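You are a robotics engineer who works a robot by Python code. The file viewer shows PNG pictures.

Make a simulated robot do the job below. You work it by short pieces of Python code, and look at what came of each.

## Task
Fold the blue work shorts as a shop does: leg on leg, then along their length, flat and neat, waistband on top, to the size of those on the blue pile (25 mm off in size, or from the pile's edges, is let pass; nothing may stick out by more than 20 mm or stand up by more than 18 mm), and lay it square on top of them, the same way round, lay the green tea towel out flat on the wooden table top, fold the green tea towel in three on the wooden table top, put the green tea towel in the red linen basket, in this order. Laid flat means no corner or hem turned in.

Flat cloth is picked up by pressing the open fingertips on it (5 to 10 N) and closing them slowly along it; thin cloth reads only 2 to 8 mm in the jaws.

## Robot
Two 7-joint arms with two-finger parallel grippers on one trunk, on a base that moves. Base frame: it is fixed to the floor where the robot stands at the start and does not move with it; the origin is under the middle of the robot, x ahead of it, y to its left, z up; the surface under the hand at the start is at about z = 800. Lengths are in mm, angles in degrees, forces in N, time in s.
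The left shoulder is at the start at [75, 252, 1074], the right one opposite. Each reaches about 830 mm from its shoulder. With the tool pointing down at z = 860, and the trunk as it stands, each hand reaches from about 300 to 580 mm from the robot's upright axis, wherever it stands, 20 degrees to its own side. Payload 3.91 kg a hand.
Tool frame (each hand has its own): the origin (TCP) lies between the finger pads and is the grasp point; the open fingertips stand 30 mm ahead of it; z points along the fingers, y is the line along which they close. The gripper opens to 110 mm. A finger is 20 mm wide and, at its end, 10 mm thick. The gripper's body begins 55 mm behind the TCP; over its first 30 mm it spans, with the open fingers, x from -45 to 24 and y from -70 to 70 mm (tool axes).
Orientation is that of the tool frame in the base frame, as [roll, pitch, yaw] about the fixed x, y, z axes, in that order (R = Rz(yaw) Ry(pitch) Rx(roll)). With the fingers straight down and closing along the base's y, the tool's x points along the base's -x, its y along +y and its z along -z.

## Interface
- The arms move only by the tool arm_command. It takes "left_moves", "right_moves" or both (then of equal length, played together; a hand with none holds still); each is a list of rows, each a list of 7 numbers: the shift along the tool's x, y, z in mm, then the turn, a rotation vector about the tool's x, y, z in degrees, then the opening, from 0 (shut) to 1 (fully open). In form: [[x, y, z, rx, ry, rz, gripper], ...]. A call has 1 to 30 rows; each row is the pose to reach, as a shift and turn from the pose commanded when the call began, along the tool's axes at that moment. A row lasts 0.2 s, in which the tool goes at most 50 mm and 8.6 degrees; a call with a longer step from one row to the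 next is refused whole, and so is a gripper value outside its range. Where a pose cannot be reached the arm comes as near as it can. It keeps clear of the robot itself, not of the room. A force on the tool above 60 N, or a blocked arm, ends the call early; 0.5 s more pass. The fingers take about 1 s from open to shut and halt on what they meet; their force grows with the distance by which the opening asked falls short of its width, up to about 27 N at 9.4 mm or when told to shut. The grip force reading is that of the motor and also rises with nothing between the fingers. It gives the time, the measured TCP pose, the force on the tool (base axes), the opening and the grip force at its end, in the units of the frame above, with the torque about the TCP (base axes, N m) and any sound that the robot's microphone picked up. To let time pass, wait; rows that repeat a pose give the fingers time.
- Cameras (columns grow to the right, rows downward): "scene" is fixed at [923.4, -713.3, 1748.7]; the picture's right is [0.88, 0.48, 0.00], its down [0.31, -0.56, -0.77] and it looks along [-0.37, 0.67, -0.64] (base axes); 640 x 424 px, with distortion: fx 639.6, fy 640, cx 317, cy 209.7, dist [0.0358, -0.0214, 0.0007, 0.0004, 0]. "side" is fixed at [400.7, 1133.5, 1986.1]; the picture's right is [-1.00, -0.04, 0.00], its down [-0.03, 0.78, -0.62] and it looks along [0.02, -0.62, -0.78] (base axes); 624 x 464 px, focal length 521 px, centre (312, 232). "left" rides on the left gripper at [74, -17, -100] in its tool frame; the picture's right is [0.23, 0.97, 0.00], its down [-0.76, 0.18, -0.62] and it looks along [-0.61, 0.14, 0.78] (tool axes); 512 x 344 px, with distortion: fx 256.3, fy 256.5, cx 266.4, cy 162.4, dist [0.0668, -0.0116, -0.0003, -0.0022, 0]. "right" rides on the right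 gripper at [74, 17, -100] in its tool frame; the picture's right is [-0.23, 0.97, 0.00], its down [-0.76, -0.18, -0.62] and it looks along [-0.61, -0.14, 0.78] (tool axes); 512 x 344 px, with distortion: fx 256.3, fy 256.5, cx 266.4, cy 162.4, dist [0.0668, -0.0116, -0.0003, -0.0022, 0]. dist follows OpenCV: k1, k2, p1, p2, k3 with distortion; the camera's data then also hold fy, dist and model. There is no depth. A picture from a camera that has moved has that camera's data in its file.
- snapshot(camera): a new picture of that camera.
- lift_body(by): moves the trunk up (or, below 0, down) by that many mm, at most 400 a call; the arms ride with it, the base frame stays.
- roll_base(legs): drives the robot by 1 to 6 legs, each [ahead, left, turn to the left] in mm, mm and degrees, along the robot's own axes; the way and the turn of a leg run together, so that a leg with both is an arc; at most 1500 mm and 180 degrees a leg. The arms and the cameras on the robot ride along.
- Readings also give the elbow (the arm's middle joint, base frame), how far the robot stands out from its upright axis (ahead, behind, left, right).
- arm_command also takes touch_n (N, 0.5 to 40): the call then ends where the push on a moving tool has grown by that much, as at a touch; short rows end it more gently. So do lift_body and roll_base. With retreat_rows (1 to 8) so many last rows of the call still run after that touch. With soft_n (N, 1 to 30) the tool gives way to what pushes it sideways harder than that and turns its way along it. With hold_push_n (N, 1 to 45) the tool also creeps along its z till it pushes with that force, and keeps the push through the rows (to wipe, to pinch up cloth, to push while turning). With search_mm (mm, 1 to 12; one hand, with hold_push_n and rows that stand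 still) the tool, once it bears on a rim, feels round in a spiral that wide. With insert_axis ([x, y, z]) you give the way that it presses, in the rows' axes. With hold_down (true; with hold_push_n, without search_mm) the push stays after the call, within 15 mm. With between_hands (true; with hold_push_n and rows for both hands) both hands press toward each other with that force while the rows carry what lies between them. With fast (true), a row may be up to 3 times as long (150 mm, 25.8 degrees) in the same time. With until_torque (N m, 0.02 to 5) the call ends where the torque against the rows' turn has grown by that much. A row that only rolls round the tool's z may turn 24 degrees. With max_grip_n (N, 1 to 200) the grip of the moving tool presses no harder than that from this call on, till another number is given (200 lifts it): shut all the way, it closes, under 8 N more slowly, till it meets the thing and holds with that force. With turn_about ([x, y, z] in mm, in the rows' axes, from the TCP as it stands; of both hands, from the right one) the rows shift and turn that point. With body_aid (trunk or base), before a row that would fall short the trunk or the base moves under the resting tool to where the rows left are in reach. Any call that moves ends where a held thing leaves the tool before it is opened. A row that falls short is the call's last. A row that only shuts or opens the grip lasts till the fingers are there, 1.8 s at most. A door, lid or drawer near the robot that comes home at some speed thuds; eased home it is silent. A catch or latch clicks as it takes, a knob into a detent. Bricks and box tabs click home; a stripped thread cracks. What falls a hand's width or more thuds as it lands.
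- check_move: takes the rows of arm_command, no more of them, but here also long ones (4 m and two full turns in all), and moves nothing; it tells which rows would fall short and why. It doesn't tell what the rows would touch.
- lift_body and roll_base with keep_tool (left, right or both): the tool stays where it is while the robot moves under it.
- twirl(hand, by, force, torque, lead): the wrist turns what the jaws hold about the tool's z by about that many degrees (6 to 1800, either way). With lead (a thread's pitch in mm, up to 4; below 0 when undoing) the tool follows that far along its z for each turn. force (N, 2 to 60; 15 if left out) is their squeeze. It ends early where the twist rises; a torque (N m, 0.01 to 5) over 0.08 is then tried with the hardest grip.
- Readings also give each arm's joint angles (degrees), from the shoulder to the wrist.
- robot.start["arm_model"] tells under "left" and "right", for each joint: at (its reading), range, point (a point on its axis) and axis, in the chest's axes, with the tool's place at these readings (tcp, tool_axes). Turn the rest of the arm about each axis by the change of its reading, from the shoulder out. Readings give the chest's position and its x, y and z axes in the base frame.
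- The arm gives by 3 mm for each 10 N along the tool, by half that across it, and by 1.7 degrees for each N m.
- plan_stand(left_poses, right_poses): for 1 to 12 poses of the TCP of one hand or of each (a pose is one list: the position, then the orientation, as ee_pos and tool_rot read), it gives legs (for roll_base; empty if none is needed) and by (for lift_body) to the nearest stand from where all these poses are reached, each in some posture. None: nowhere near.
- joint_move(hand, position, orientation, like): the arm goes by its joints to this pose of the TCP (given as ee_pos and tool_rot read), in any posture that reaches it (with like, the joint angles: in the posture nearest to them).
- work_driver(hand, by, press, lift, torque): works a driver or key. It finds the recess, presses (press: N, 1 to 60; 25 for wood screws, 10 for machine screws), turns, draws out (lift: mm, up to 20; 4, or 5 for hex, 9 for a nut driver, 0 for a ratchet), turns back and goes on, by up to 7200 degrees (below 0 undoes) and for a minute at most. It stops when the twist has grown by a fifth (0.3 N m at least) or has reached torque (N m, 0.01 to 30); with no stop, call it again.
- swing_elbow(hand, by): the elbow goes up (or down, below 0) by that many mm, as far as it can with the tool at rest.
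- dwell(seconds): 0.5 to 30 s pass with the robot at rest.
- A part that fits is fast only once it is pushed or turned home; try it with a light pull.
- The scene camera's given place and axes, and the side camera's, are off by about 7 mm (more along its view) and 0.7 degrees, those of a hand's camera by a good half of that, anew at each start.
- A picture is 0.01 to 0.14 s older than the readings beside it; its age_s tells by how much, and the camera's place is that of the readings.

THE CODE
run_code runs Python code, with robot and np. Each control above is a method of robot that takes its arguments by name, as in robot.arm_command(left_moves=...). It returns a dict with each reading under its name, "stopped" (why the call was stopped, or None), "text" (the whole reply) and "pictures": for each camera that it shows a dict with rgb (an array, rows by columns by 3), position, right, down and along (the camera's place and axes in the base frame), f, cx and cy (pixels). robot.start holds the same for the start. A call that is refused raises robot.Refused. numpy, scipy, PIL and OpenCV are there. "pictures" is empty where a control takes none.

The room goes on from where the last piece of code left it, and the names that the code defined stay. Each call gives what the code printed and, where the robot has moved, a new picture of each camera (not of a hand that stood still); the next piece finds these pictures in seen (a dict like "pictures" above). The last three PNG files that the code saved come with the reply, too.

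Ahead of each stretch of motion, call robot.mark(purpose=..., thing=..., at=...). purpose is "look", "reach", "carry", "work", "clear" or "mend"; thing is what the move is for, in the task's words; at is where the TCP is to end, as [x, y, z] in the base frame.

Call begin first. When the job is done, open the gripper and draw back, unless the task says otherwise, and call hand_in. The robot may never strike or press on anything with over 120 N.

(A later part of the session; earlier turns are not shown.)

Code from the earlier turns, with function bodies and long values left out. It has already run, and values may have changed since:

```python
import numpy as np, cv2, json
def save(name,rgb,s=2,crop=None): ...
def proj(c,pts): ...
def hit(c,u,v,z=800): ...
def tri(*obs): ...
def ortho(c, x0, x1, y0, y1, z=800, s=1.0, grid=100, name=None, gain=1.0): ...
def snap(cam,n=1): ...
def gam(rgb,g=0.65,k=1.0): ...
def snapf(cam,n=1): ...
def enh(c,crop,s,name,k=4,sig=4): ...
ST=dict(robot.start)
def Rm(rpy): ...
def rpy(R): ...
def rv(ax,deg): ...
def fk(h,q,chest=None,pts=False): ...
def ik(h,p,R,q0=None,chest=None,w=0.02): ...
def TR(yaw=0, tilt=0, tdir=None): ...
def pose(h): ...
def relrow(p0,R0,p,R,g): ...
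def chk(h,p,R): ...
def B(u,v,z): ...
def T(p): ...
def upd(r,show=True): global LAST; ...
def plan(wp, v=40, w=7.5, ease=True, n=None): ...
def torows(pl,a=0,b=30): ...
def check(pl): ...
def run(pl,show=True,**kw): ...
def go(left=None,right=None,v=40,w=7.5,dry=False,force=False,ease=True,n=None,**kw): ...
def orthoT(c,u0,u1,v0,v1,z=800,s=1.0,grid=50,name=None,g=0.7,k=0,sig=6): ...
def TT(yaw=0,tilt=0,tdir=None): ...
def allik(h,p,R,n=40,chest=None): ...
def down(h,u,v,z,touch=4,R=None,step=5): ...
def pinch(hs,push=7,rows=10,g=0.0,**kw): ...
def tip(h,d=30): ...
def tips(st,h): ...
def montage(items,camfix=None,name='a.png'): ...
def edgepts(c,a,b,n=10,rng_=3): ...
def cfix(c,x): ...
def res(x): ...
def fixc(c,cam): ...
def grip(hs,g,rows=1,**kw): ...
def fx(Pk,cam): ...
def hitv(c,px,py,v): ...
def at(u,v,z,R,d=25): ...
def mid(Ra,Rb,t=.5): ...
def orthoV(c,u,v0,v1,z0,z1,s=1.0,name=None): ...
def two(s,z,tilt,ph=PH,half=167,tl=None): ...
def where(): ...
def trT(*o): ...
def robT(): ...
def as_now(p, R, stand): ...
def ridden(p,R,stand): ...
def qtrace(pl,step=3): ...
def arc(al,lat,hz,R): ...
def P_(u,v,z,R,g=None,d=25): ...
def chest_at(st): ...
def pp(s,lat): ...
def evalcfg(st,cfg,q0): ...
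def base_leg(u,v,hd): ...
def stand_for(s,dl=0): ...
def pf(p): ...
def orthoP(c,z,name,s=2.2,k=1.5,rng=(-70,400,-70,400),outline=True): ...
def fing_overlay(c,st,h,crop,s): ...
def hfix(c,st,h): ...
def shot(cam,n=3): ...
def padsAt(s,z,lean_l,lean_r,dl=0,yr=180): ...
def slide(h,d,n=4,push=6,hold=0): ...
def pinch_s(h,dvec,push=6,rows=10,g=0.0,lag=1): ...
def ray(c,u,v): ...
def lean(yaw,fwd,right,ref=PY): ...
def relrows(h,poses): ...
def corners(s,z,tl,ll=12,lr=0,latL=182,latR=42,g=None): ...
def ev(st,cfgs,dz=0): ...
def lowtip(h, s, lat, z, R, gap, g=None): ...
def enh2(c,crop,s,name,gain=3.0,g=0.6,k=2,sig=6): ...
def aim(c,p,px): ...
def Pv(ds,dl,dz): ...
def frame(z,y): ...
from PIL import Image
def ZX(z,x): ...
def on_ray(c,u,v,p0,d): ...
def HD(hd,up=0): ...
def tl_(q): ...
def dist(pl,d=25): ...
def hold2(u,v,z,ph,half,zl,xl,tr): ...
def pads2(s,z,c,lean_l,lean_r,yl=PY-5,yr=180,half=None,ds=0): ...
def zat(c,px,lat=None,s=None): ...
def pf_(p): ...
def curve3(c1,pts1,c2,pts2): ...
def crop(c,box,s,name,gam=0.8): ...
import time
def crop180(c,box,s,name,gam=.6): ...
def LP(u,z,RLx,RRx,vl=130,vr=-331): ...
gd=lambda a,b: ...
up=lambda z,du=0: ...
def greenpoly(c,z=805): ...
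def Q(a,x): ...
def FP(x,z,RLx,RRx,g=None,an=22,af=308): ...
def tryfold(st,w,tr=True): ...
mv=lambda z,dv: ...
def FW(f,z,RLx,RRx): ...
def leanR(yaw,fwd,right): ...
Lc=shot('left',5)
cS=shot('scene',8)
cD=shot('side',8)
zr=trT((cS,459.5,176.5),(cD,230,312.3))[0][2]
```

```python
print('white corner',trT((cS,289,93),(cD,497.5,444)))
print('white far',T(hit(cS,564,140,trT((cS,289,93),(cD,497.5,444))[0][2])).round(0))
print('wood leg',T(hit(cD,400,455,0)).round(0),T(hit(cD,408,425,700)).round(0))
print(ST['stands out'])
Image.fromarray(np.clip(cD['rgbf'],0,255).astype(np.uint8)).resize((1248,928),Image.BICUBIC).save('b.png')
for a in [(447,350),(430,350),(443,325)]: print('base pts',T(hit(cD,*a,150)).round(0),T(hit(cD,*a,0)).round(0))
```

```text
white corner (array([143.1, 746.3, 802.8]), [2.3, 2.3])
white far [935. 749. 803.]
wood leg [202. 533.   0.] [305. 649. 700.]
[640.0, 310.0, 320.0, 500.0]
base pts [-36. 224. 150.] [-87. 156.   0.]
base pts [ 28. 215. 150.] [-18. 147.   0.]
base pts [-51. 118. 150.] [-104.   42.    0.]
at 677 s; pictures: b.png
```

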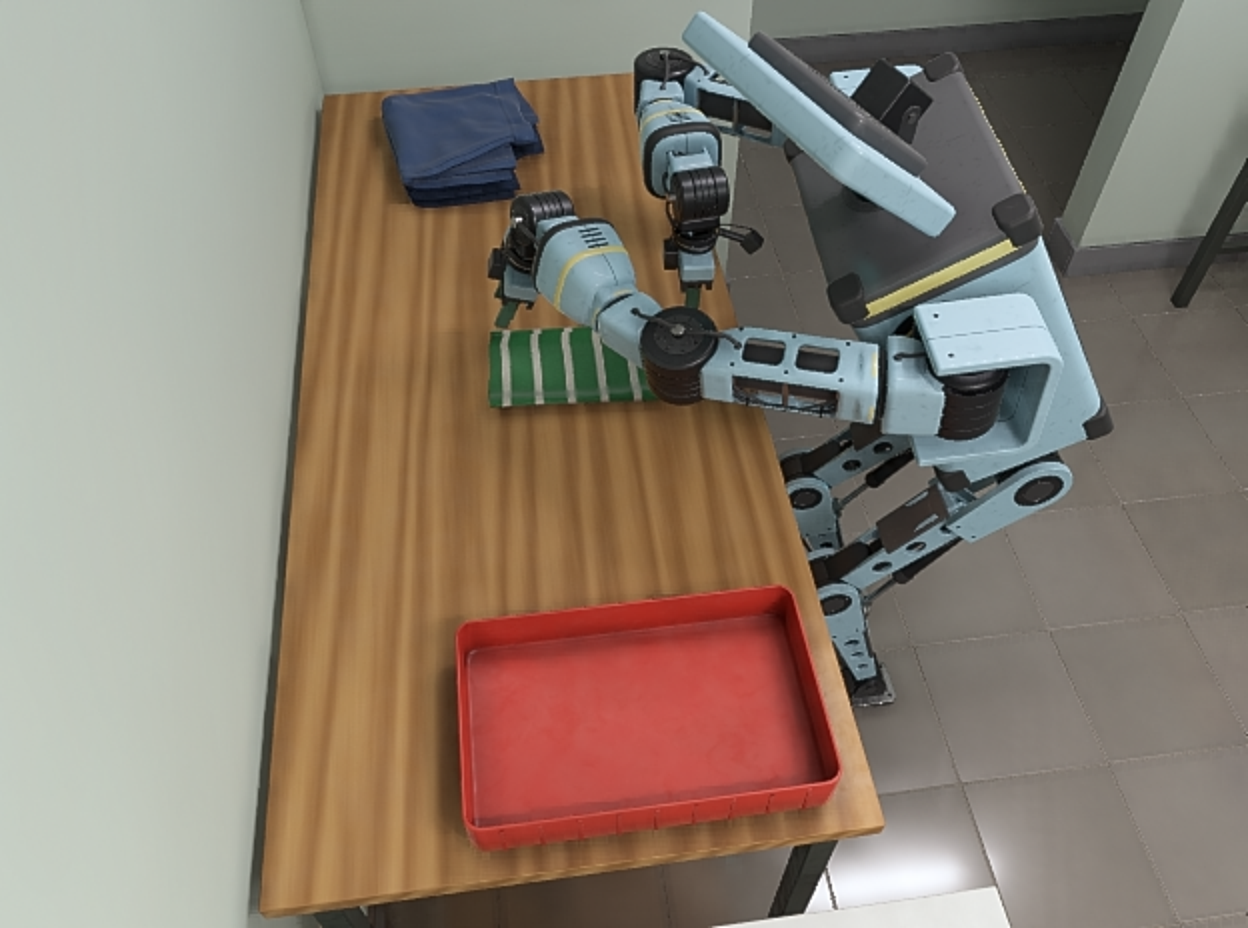

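```python
RLf=TT(-4,7,-4);RRn=TT(-4,0,-3)
Lw=[P_(607,-50,853,RLf,0.5,d=30)];Rw=[P_(352,-25,853,RRn,0.5,d=30)]
pl=go(left=Lw,right=Rw,dry=True,v=28);qtrace(pl,100)
robot.mark(purpose='reach',thing='green tea towel',at=at(352,-25,803,RRn,30).tolist())
go(left=Lw,right=Rw,v=28)
Lc=shot('left',4);Rr=shot('right',4);cS=shot('scene',2);cD=shot('side',2)
orthoT(Lc,560,680,-150,30,z=813,s=5.5,grid=10,name='a.png');orthoT(Rr,295,415,-130,50,z=813,s=5.5,grid=10,name='b.png')
print(T(tip('left')),T(tip('right')))
```

```text
rows 6 CHECK: every row is in reach
l 0 [116. -12. -81.  53.  66. -77.  65.] 0.0 0.0 elb [ 400.  146. 1053.]
l 5 [115.  -1. -81.  61.  75. -91.  59.] 0.0 0.0 elb [ 416.  213. 1050.]
r 0 [118.  37. -85. 137.  91. -98. 100.] 0.0 0.0 elb [ 337. -431. 1064.]
r 5 [116.  18. -86. 122.  87. -94. 105.] 0.0 0.0 elb [ 383. -331. 1051.]
t=678.6 stop=None
  l uvz=[602.8 -49.1 882.3] rot=[179.8, 7.0, -174.4] F=[-0.1, 0.3, 0.1] gap=55.2 gf=0.0 q=[116, 0, -81, 61, 75, -91, 59]
  r uvz=[352.1 -24.9 882.7] rot=[-179.8, -0.1, -174.2] F=[0.4, 0.0, 0.2] gap=55.2 gf=0.1 q=[116, 18, -86, 122, 87, -94, 105]
   left joints allow a turn about the tool's z of: [230.0, -130.0] | right joints allow a turn about the tool's z of: [70.0, -270.0]
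[606.50416368 -49.2323739  852.52379686] [352.08169829 -24.98875411 852.70022846]
at 679 s; pictures: scene, right, left, side, a.png, b.png
```

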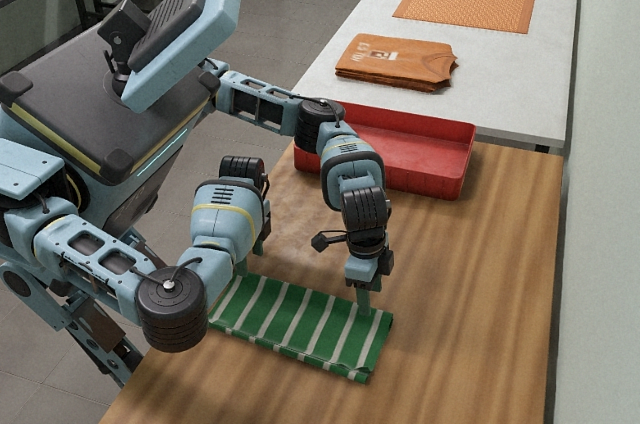

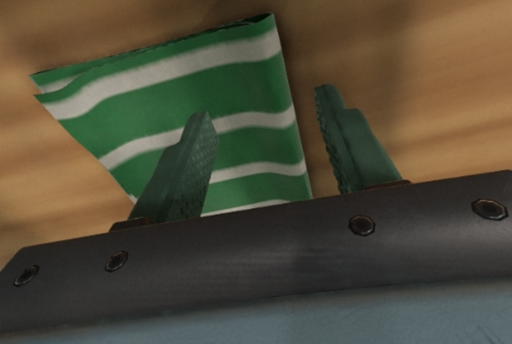

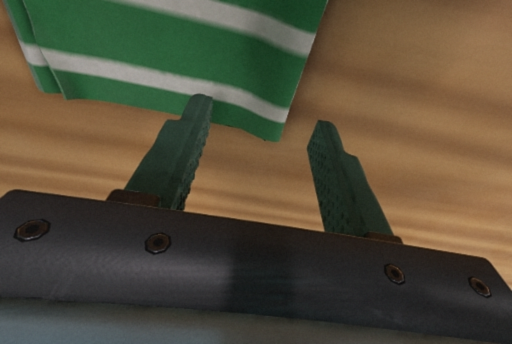

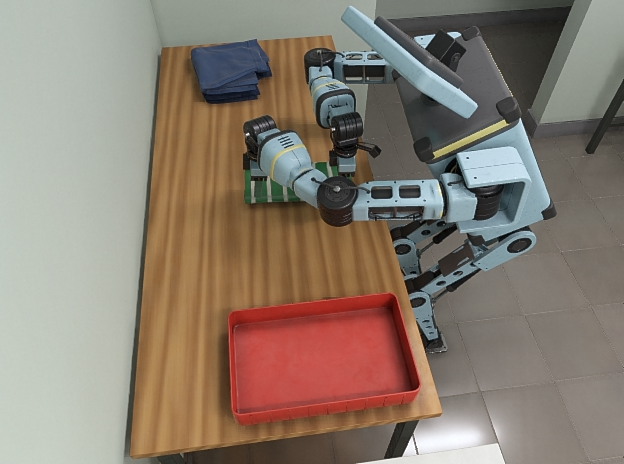

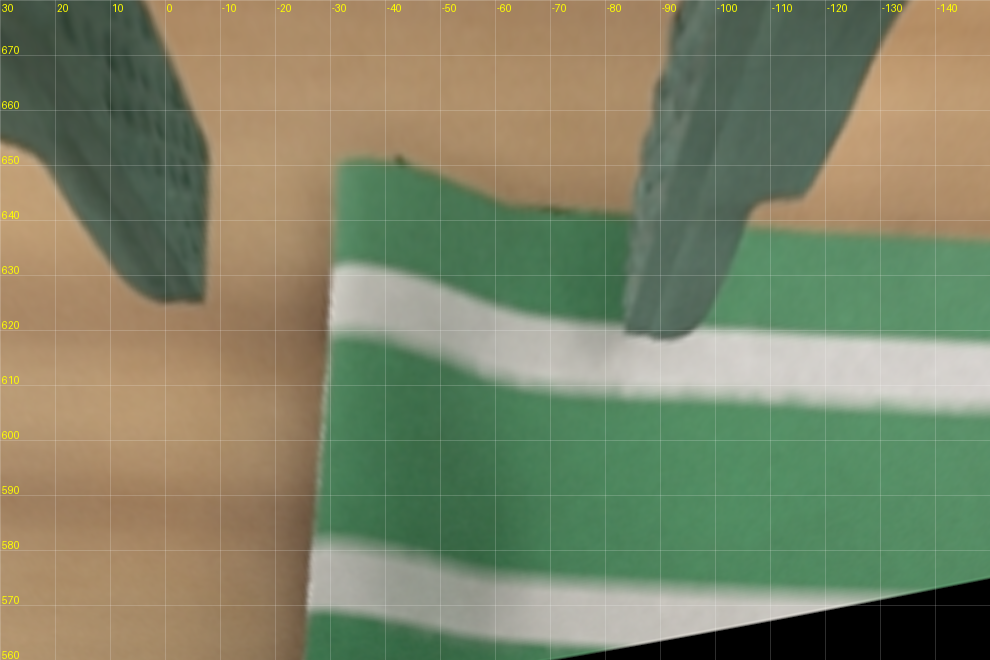

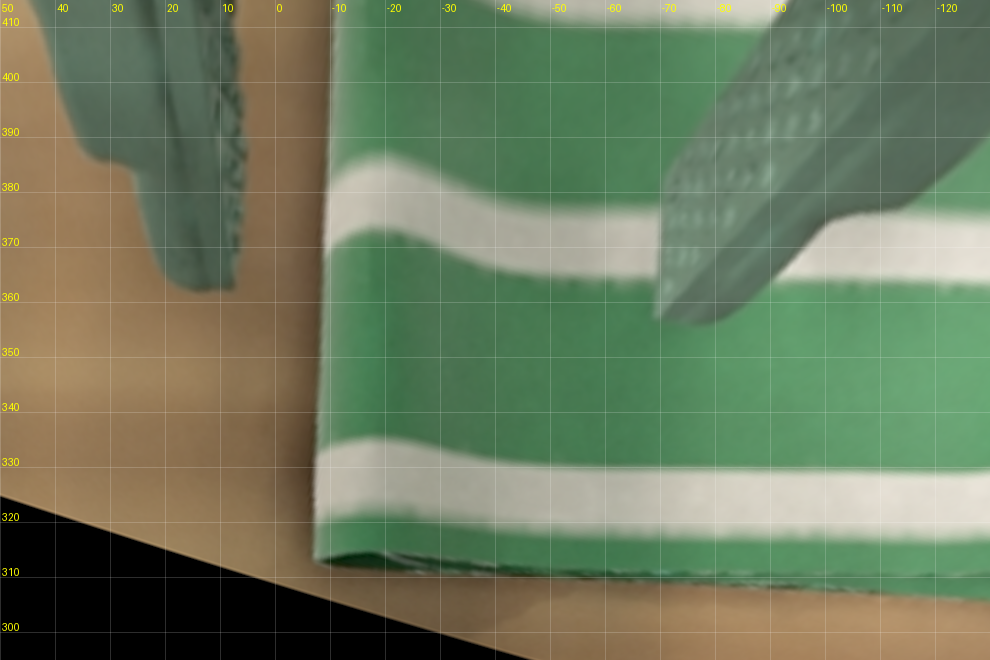

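```python
RLf=leanR(-4,7,3);RRn=leanR(-4,0.01,3)
go(left=[P_(606,-50,816,RLf,d=30)],right=[P_(351,-29.5,815,RRn,d=30)],v=18)
go(left=[P_(606,-50,800,RLf,d=30)],right=[P_(351,-29.5,799,RRn,d=30)],ease=False,n=4,touch_n=4)
print(T(tip('left')),T(tip('right')))
Lc=shot('left',3);Rr=shot('right',3)
crop(Lc,(130,20,380,200),4.2,'a.png',.6);crop(Rr,(130,20,380,200),4.2,'b.png',.6)
```

```text
t=679.8 stop=None
  l uvz=[603.3 -48.6 845.7] rot=[-177.2, 6.8, -174.1] F=[0.0, -0.2, -0.2] gap=55.2 gf=0.1 q=[111, 1, -81, 62, 73, -87, 59]
  r uvz=[350.8 -27.8 845.5] rot=[-177.1, -0.1, -174.6] F=[0.6, 0.1, 0.5] gap=55.2 gf=0.0 q=[113, 17, -91, 121, 83, -94, 106]
   left joints allow a turn about the tool's z of: [230.0, -140.0] | right joints allow a turn about the tool's z of: [70.0, -270.0]
t=681.3 stop=stopped in row 4 (left hand): the force on the tool changed by as much as was asked; the commanded pose now lies on the row's line, as far along as the tool got
  l uvz=[601.2 -48.6 833.1] rot=[-176.9, 7.5, -174.1] F=[0.2, -0.3, 0.0] gap=55.2 gf=0.1 q=[110, 2, -82, 63, 72, -86, 60]
  r uvz=[350.5 -28.9 832.4] rot=[-177.2, 0.3, -174.1] F=[0.5, 0.2, 1.6] gap=55.2 gf=0.0 q=[113, 17, -93, 121, 81, -92, 105]
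   left joints allow a turn about the tool's z of: [230.0, -140.0] | right joints allow a turn about the tool's z of: [70.0, -270.0] | stopped in row 4 (left hand): the force on the tool changed by as much as was asked; the commanded pose now lies on the row's line, as far along as the tool got
[605.00191598 -50.4697862  803.40017848] [350.60569309 -30.34882141 802.43622662]
at 681 s; pictures: scene, right, left, side, a.png, b.png
```

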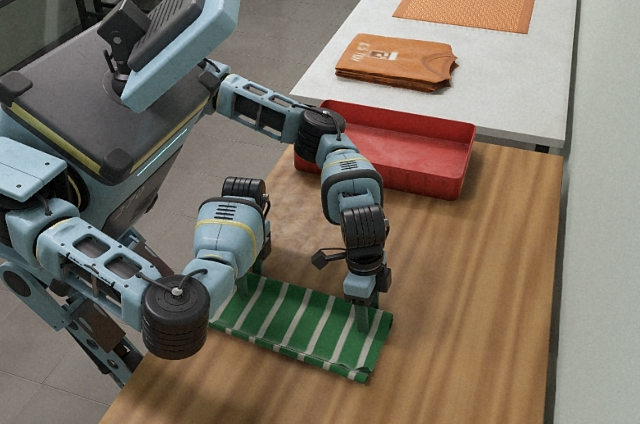

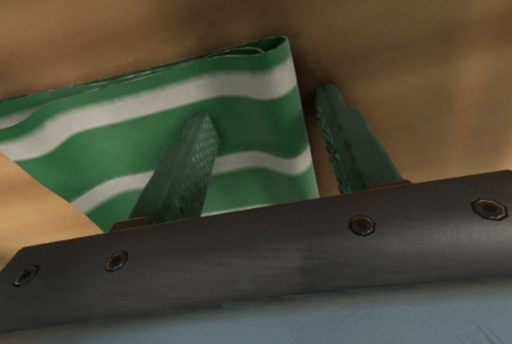

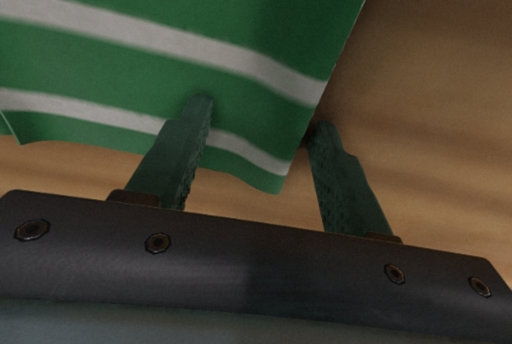

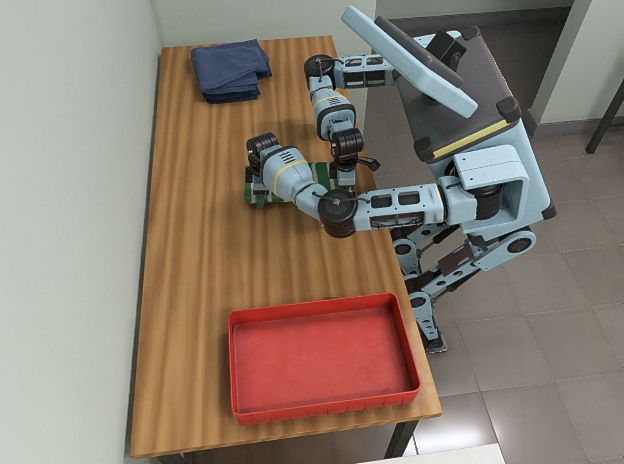

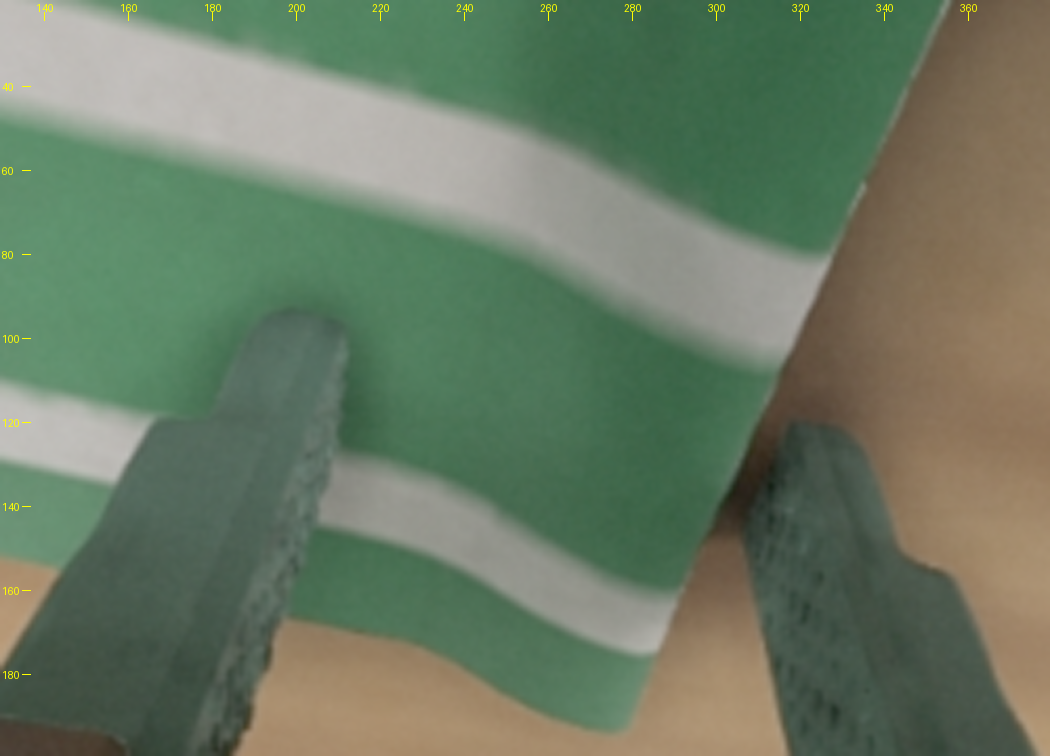

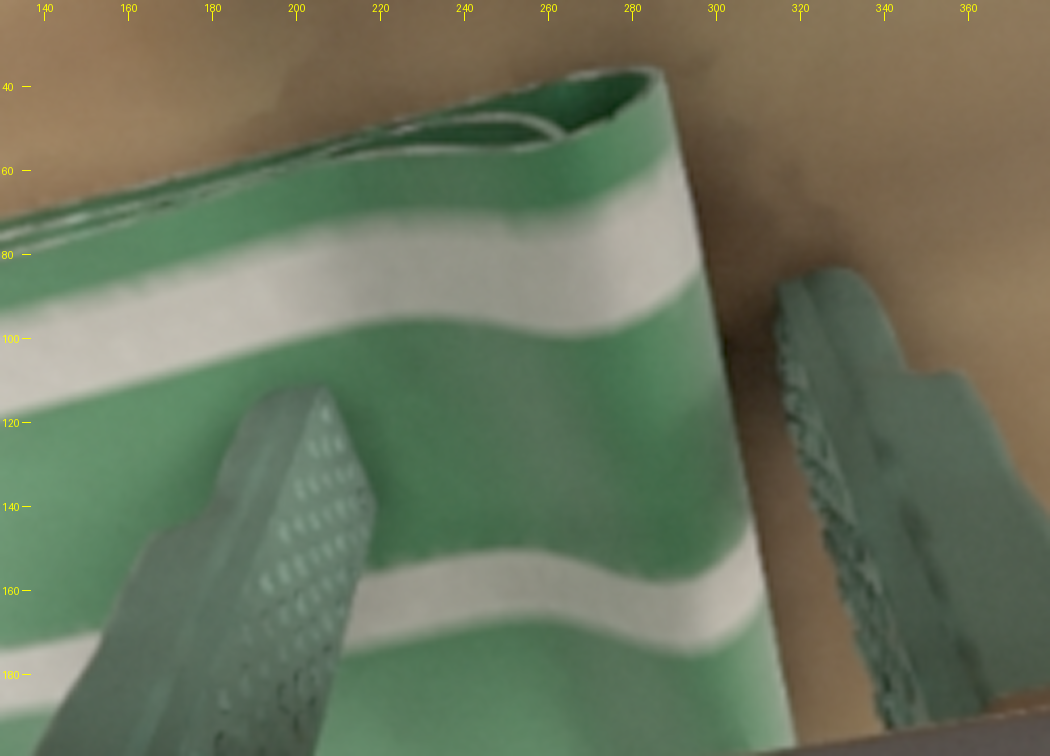

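```python
robot.mark(purpose='work',thing='green tea towel',at=pose('right')[0].tolist())
pinch(['left','right'],push=6,rows=6)
Lc=shot('left',3);Rr=shot('right',3);cS=shot('scene',3);cD=shot('side',3)
crop(Lc,(130,0,380,190),4.2,'a.png',.6);crop(Rr,(130,20,380,200),4.2,'b.png',.6);crop(cS,(170,230,430,410),4.2,'c.png',.7)
print(T(tip('left')),T(tip('right')))
```

```text
t=689.3 stop=None
  l uvz=[602.5 -48.5 833.8] rot=[-177.0, 7.3, -173.8] F=[0.1, 0.4, 5.8] gap=4.3 gf=10.0 q=[110, 1, -81, 62, 71, -86, 59]
  r uvz=[351.1 -28.6 833.3] rot=[-177.2, 0.6, -174.1] F=[2.9, 0.4, 6.1] gap=4.7 gf=26.5 q=[113, 17, -93, 121, 80, -92, 105]
   left joints allow a turn about the tool's z of: [230.0, -120.0] | right joints allow a turn about the tool's z of: [70.0, -270.0]
[606.24370125 -50.31472366 804.08394743] [351.32248274 -30.04918223 803.33745883]
at 689 s; pictures: scene, right, left, side, a.png, b.png, c.png
```

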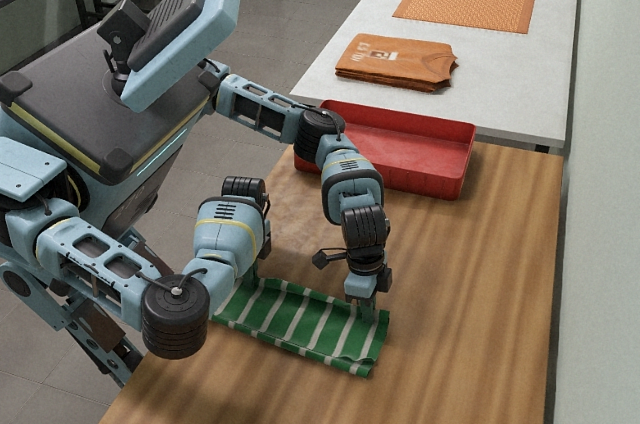

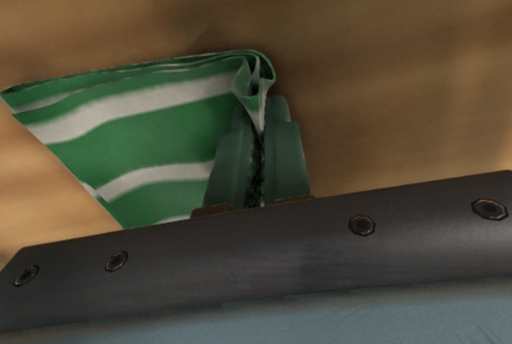

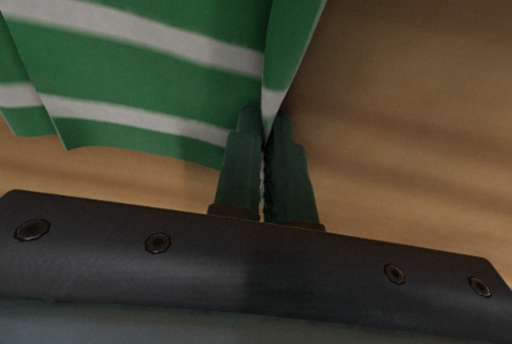

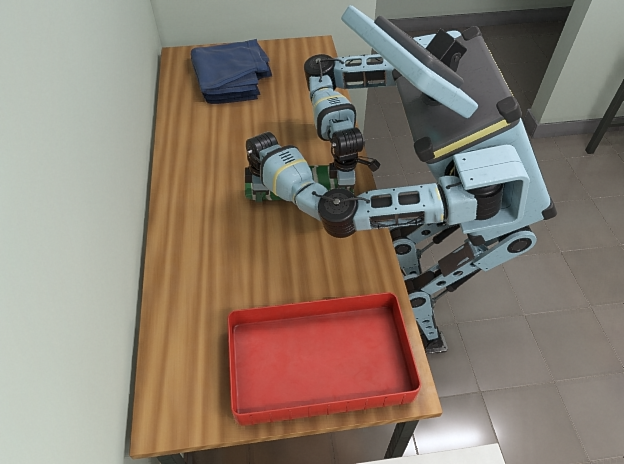

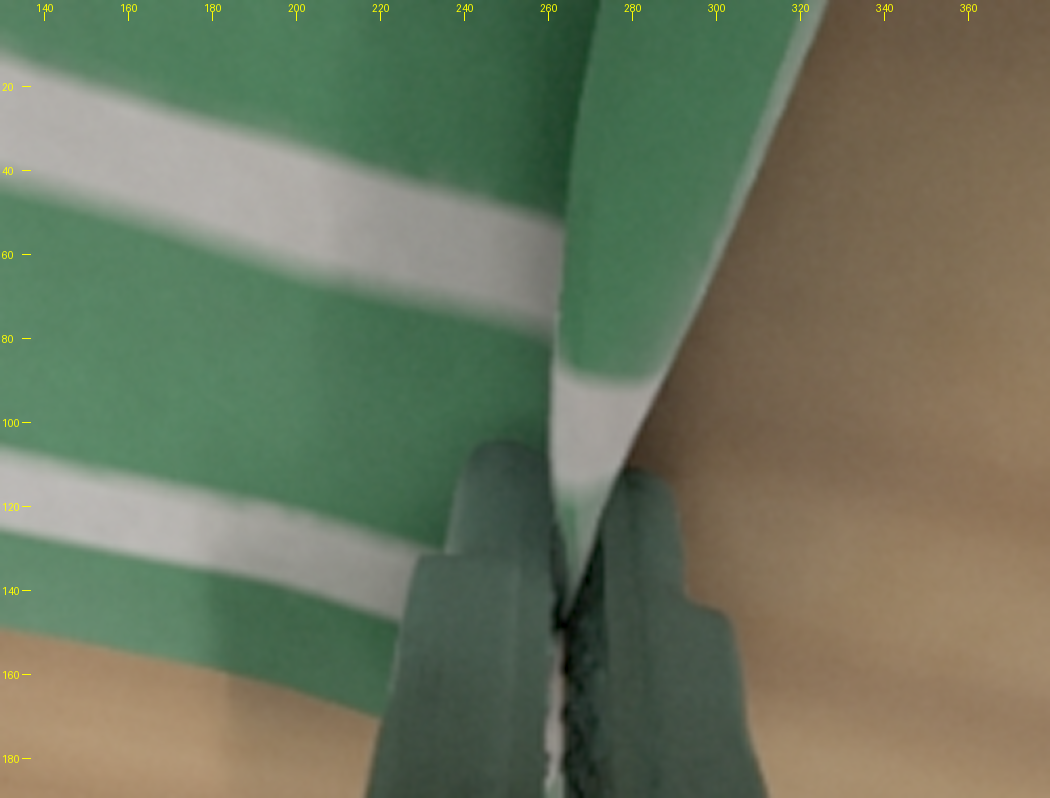

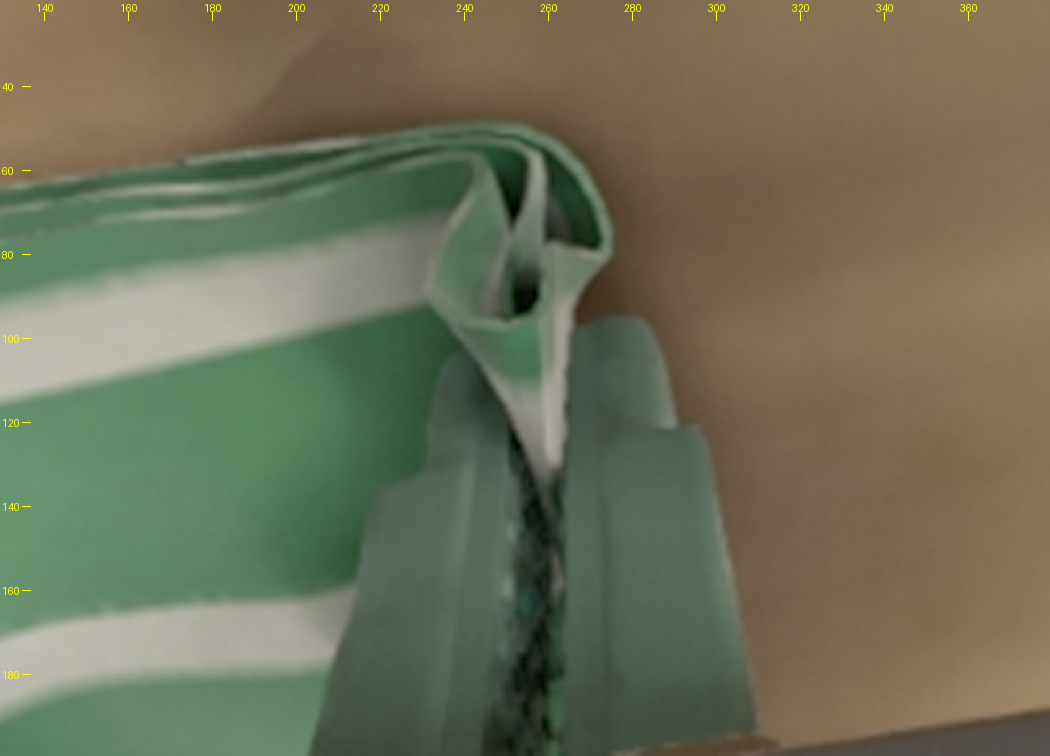

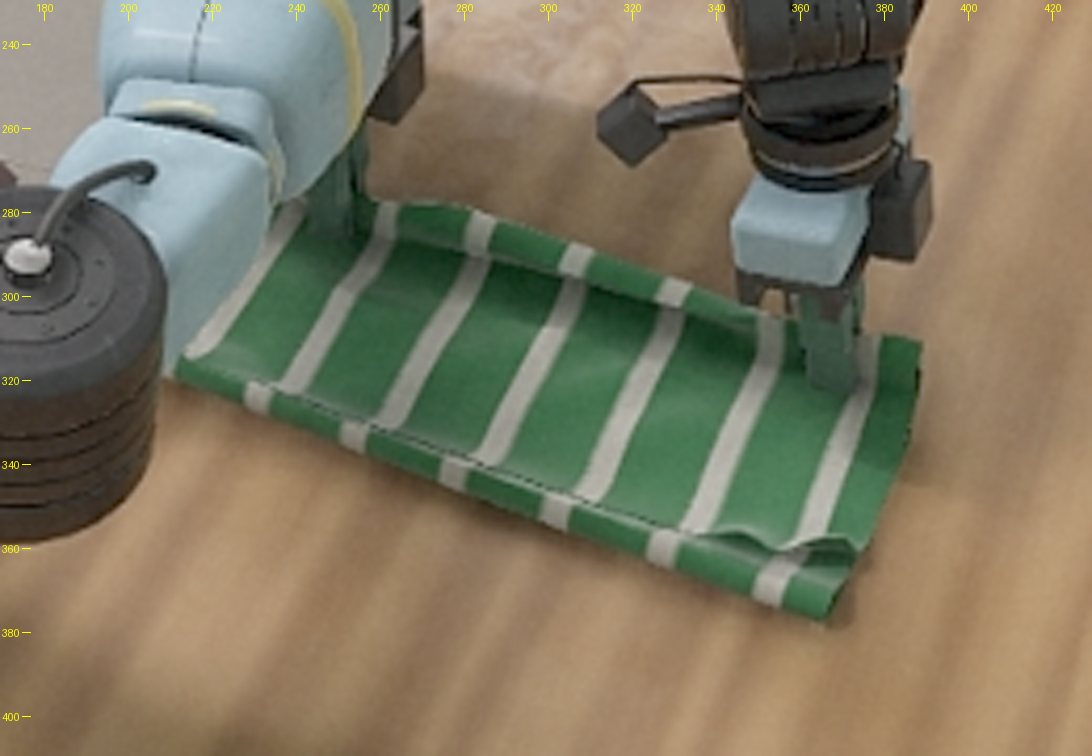

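```python
tl=T(tip('left'));tr_=T(tip('right'))
RL2=TT(-3,9,-3);RR2=TT(-3,0,-3)
Lw=[P_(tl[0]+1,tl[1]-12,850,RLf,d=30),P_(tl[0]+2,tl[1]-30,930,mid(RLf,RL2),d=30),P_(tl[0]+3,tl[1]-18,1038,RL2,d=30)]
Rw=[P_(tr_[0],tr_[1]-12,849,RRn,d=30),P_(tr_[0],tr_[1]-32,929,mid(RRn,RR2),d=30),P_(tr_[0]+.5,tr_[1]-24,1037,RR2,d=30)]
pl=go(left=Lw,right=Rw,v=22,dry=True);qtrace(pl,100);print(dist(pl,25))
robot.mark(purpose='carry',thing='green tea towel',at=at(372,555,817,RR2,30).tolist())
go(left=Lw,right=Rw,v=22)
Lc=shot('left',2);Rr=shot('right',2);cS=shot('scene',2);cD=shot('side',2)
crop(cS,(170,150,460,400),3.8,'a.png',.7);crop(cD,(200,90,400,230),5,'b.png',.7)
print(T(tip('left')),T(tip('right')))
```

```text
rows 13 CHECK: every row is in reach
l 0 [110.   1. -81.  62.  72. -86.  59.] 0.0 0.0 elb [ 413.  221. 1022.]
l 12 [ 133.   -9.  -73.   45.   80. -104.   53.] 0.0 0.0 elb [ 397.  165. 1155.]
r 0 [113.  17. -92. 121.  82. -93. 105.] 0.0 0.0 elb [ 381. -328. 1034.]
r 12 [ 134.   21.  -70.  117.  113. -106.  102.] 0.0 0.0 elb [ 368. -347. 1161.]
[255, 256, 256, 256, 257, 257, 257, 257, 257, 257, 257, 257, 257]
t=692.4 stop=None
  l uvz=[ 604.3  -67.9 1063.8] rot=[-179.8, 9.2, -173.5] F=[0.1, -0.3, -0.3] gap=3.4 gf=8.2 q=[133, -8, -74, 46, 81, -103, 54]
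  r uvz=[ 353.1  -53.5 1064.8] rot=[-179.6, -0.4, -173.4] F=[0.6, 0.1, 0.1] gap=4.0 gf=26.8 q=[140, 22, -76, 116, 116, -100, 99]
   left joints allow a turn about the tool's z of: [220.0, -120.0] | right joints allow a turn about the tool's z of: [90.0, -270.0]
[ 609.08393751  -68.26115015 1034.18609247] [ 352.91998421  -53.66257931 1034.80146214]
at 694 s; pictures: scene, right, left, side, a.png, b.png
```

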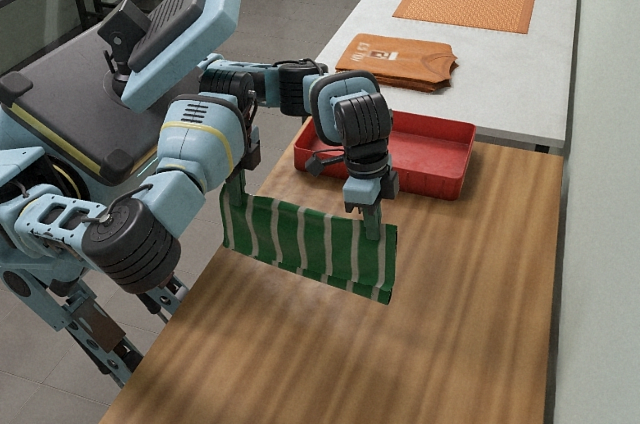

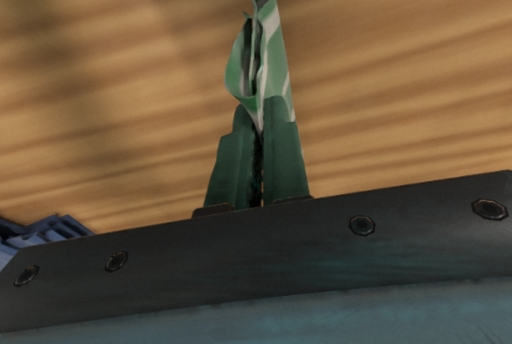

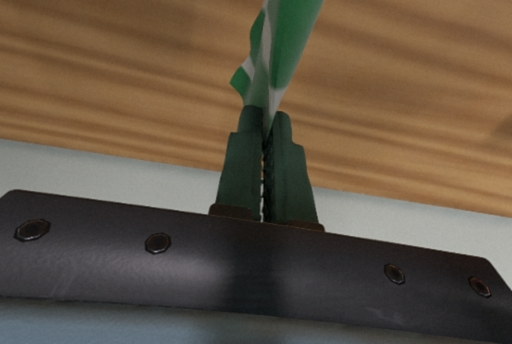

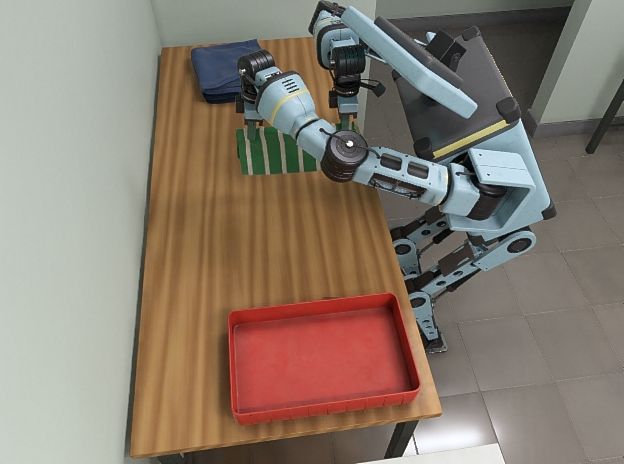

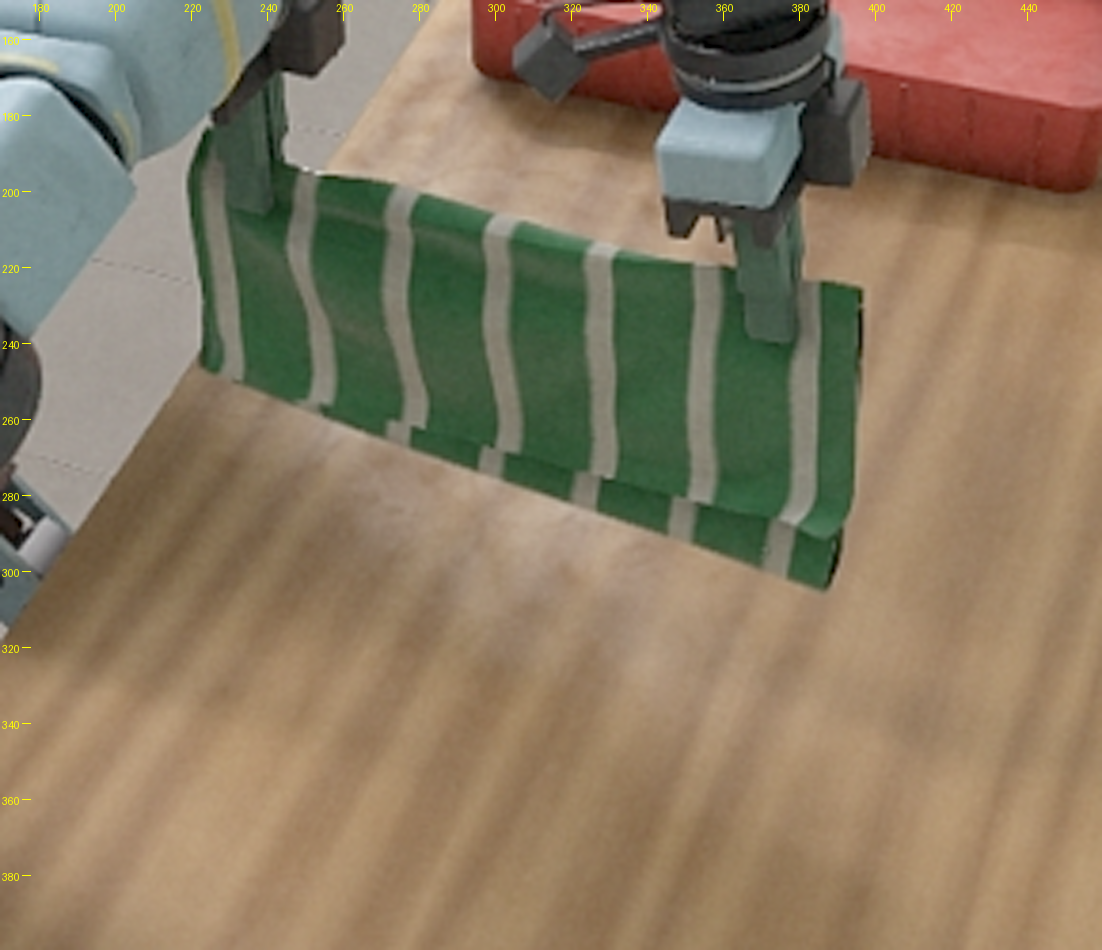

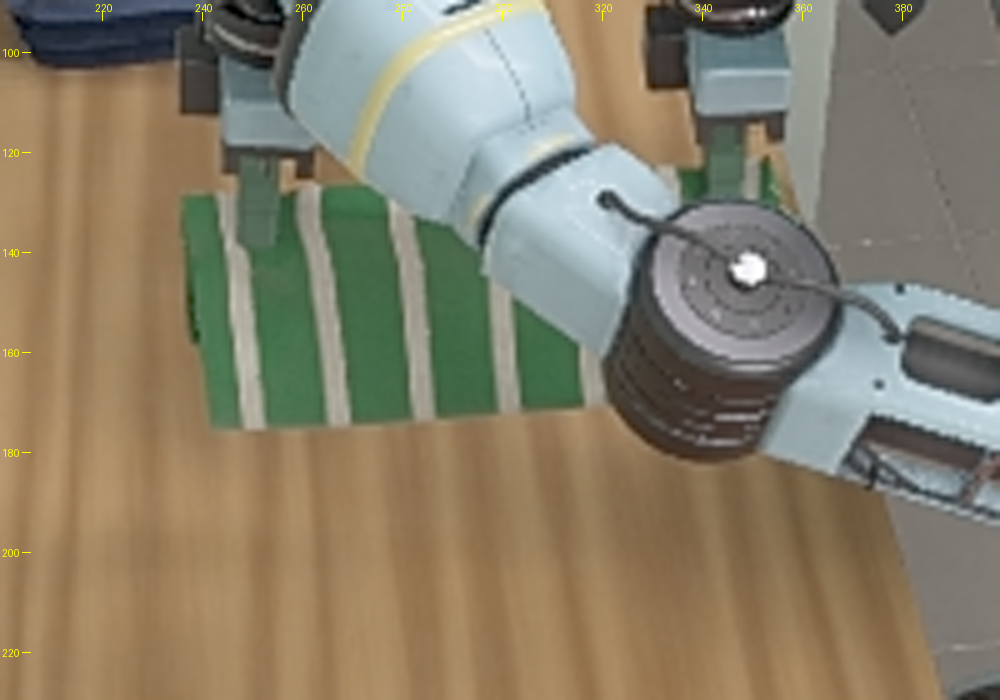

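```python
bz=trT((cS,387.5,304.5),(cD,242,175));print('bottom',bz)
st=(16,478,0.3)
for h in('left','right'):
    p,R=ridden(*pose(h),st);print(h,T(p+R[:,2]*30).round(0))
w=[(P_(625,425,935,TT(0,9,0),d=30),P_(369,428,935,TT(0),d=30)),(P_(625,548,818,TT(0,9,0),d=30),P_(369,553,818,TT(0),d=30)),(P_(625,590,818,TT(0,9,0),d=30),P_(369,595,818,TT(0),d=30))]
tryfold(st,w)
if bz[0][2]>890:
    robot.mark(purpose='carry',thing='green tea towel',at=w[1][1][0].tolist())
    upd(robot.roll_base(legs=[base_leg(*st)]));where();time.sleep(1.5)
    print(T(tip('left')),T(tip('right')))
    Lc=shot('left',2);Rr=shot('right',2);cS=shot('scene',2);cD=shot('side',2)
    crop(cS,(260,0,500,230),4.6,'a.png',.7);crop(cD,(200,200,460,440),4.2,'b.png',.7)
```

```text
bottom (array([648. , -67.3, 885.5]), [1.1, 1.1])
left [ 627.  427. 1034.]
right [ 370.  428. 1035.]
(16, 478, 0.3) every row is in reach
   left ([111, 17, -82, 78, 72, -88, 60], 0) ([111, 23, -82, 82, 73, -88, 58], 0)
   right ([120, 1, -96, 106, 87, -84, 106], 0) ([120, -6, -96, 98, 88, -85, 105], 0)
at 694 s; pictures: scene, side
```

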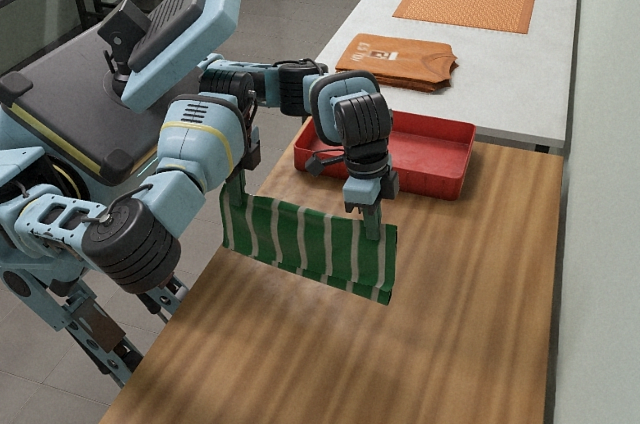

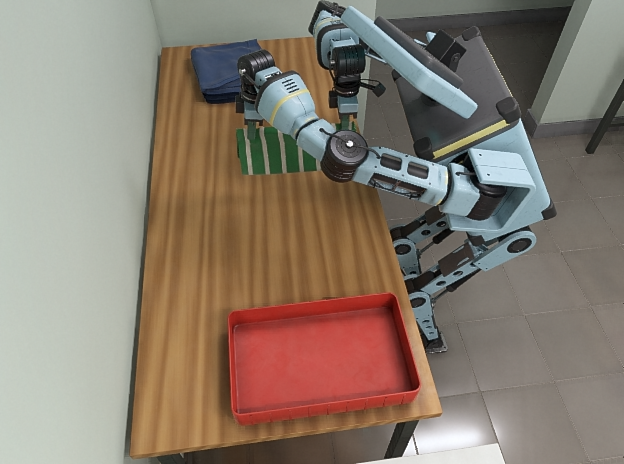

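```python
cS=shot('scene',8);cD=shot('side',8);Lc=shot('left',5);Rr=shot('right',5)
crop(cS,(340,210,410,315),10,'a.png',.6);crop(cS,(205,170,290,275),10,'b.png',.6);crop(cD,(226,118,280,182),15,'c.png',.7)
print('top far',trT((cS,396,226),(cD,236,129)))
def onv(c,x,y,v):
    o,d=ray(c,x,y);o=T(o);d=T(d);return (o+d*(v-o[1])/d[1]).round(0)
for nm,a,v in [('near bottom',(223,247),-52),('near top',(224,184),-52),('mid bottom',(298,276),-58),('mid flap',(303,269),-70),('far flap',(389,290),-80)]: print(nm,onv(cS,*a,v))
for a in [(242,175),(250,175.5),(267,174.5),(284,173.5),(301,172.3),(317,171)]: print(onv(cD,*a,-64+(a[0]-242)*.13))
```

```text
top far (array([ 646.3,  -59.4, 1064.3]), [0.3, 0.3])
near bottom [315. -52. 912.]
near top [ 332.  -52. 1067.]
mid bottom [471. -58. 891.]
mid flap [486. -70. 925.]
far flap [649. -80. 936.]
[649. -64. 889.]
[626. -63. 884.]
[576. -61. 884.]
[526. -59. 884.]
[476. -56. 884.]
[428. -54. 885.]
at 694 s; pictures: a.png, b.png, c.png
```

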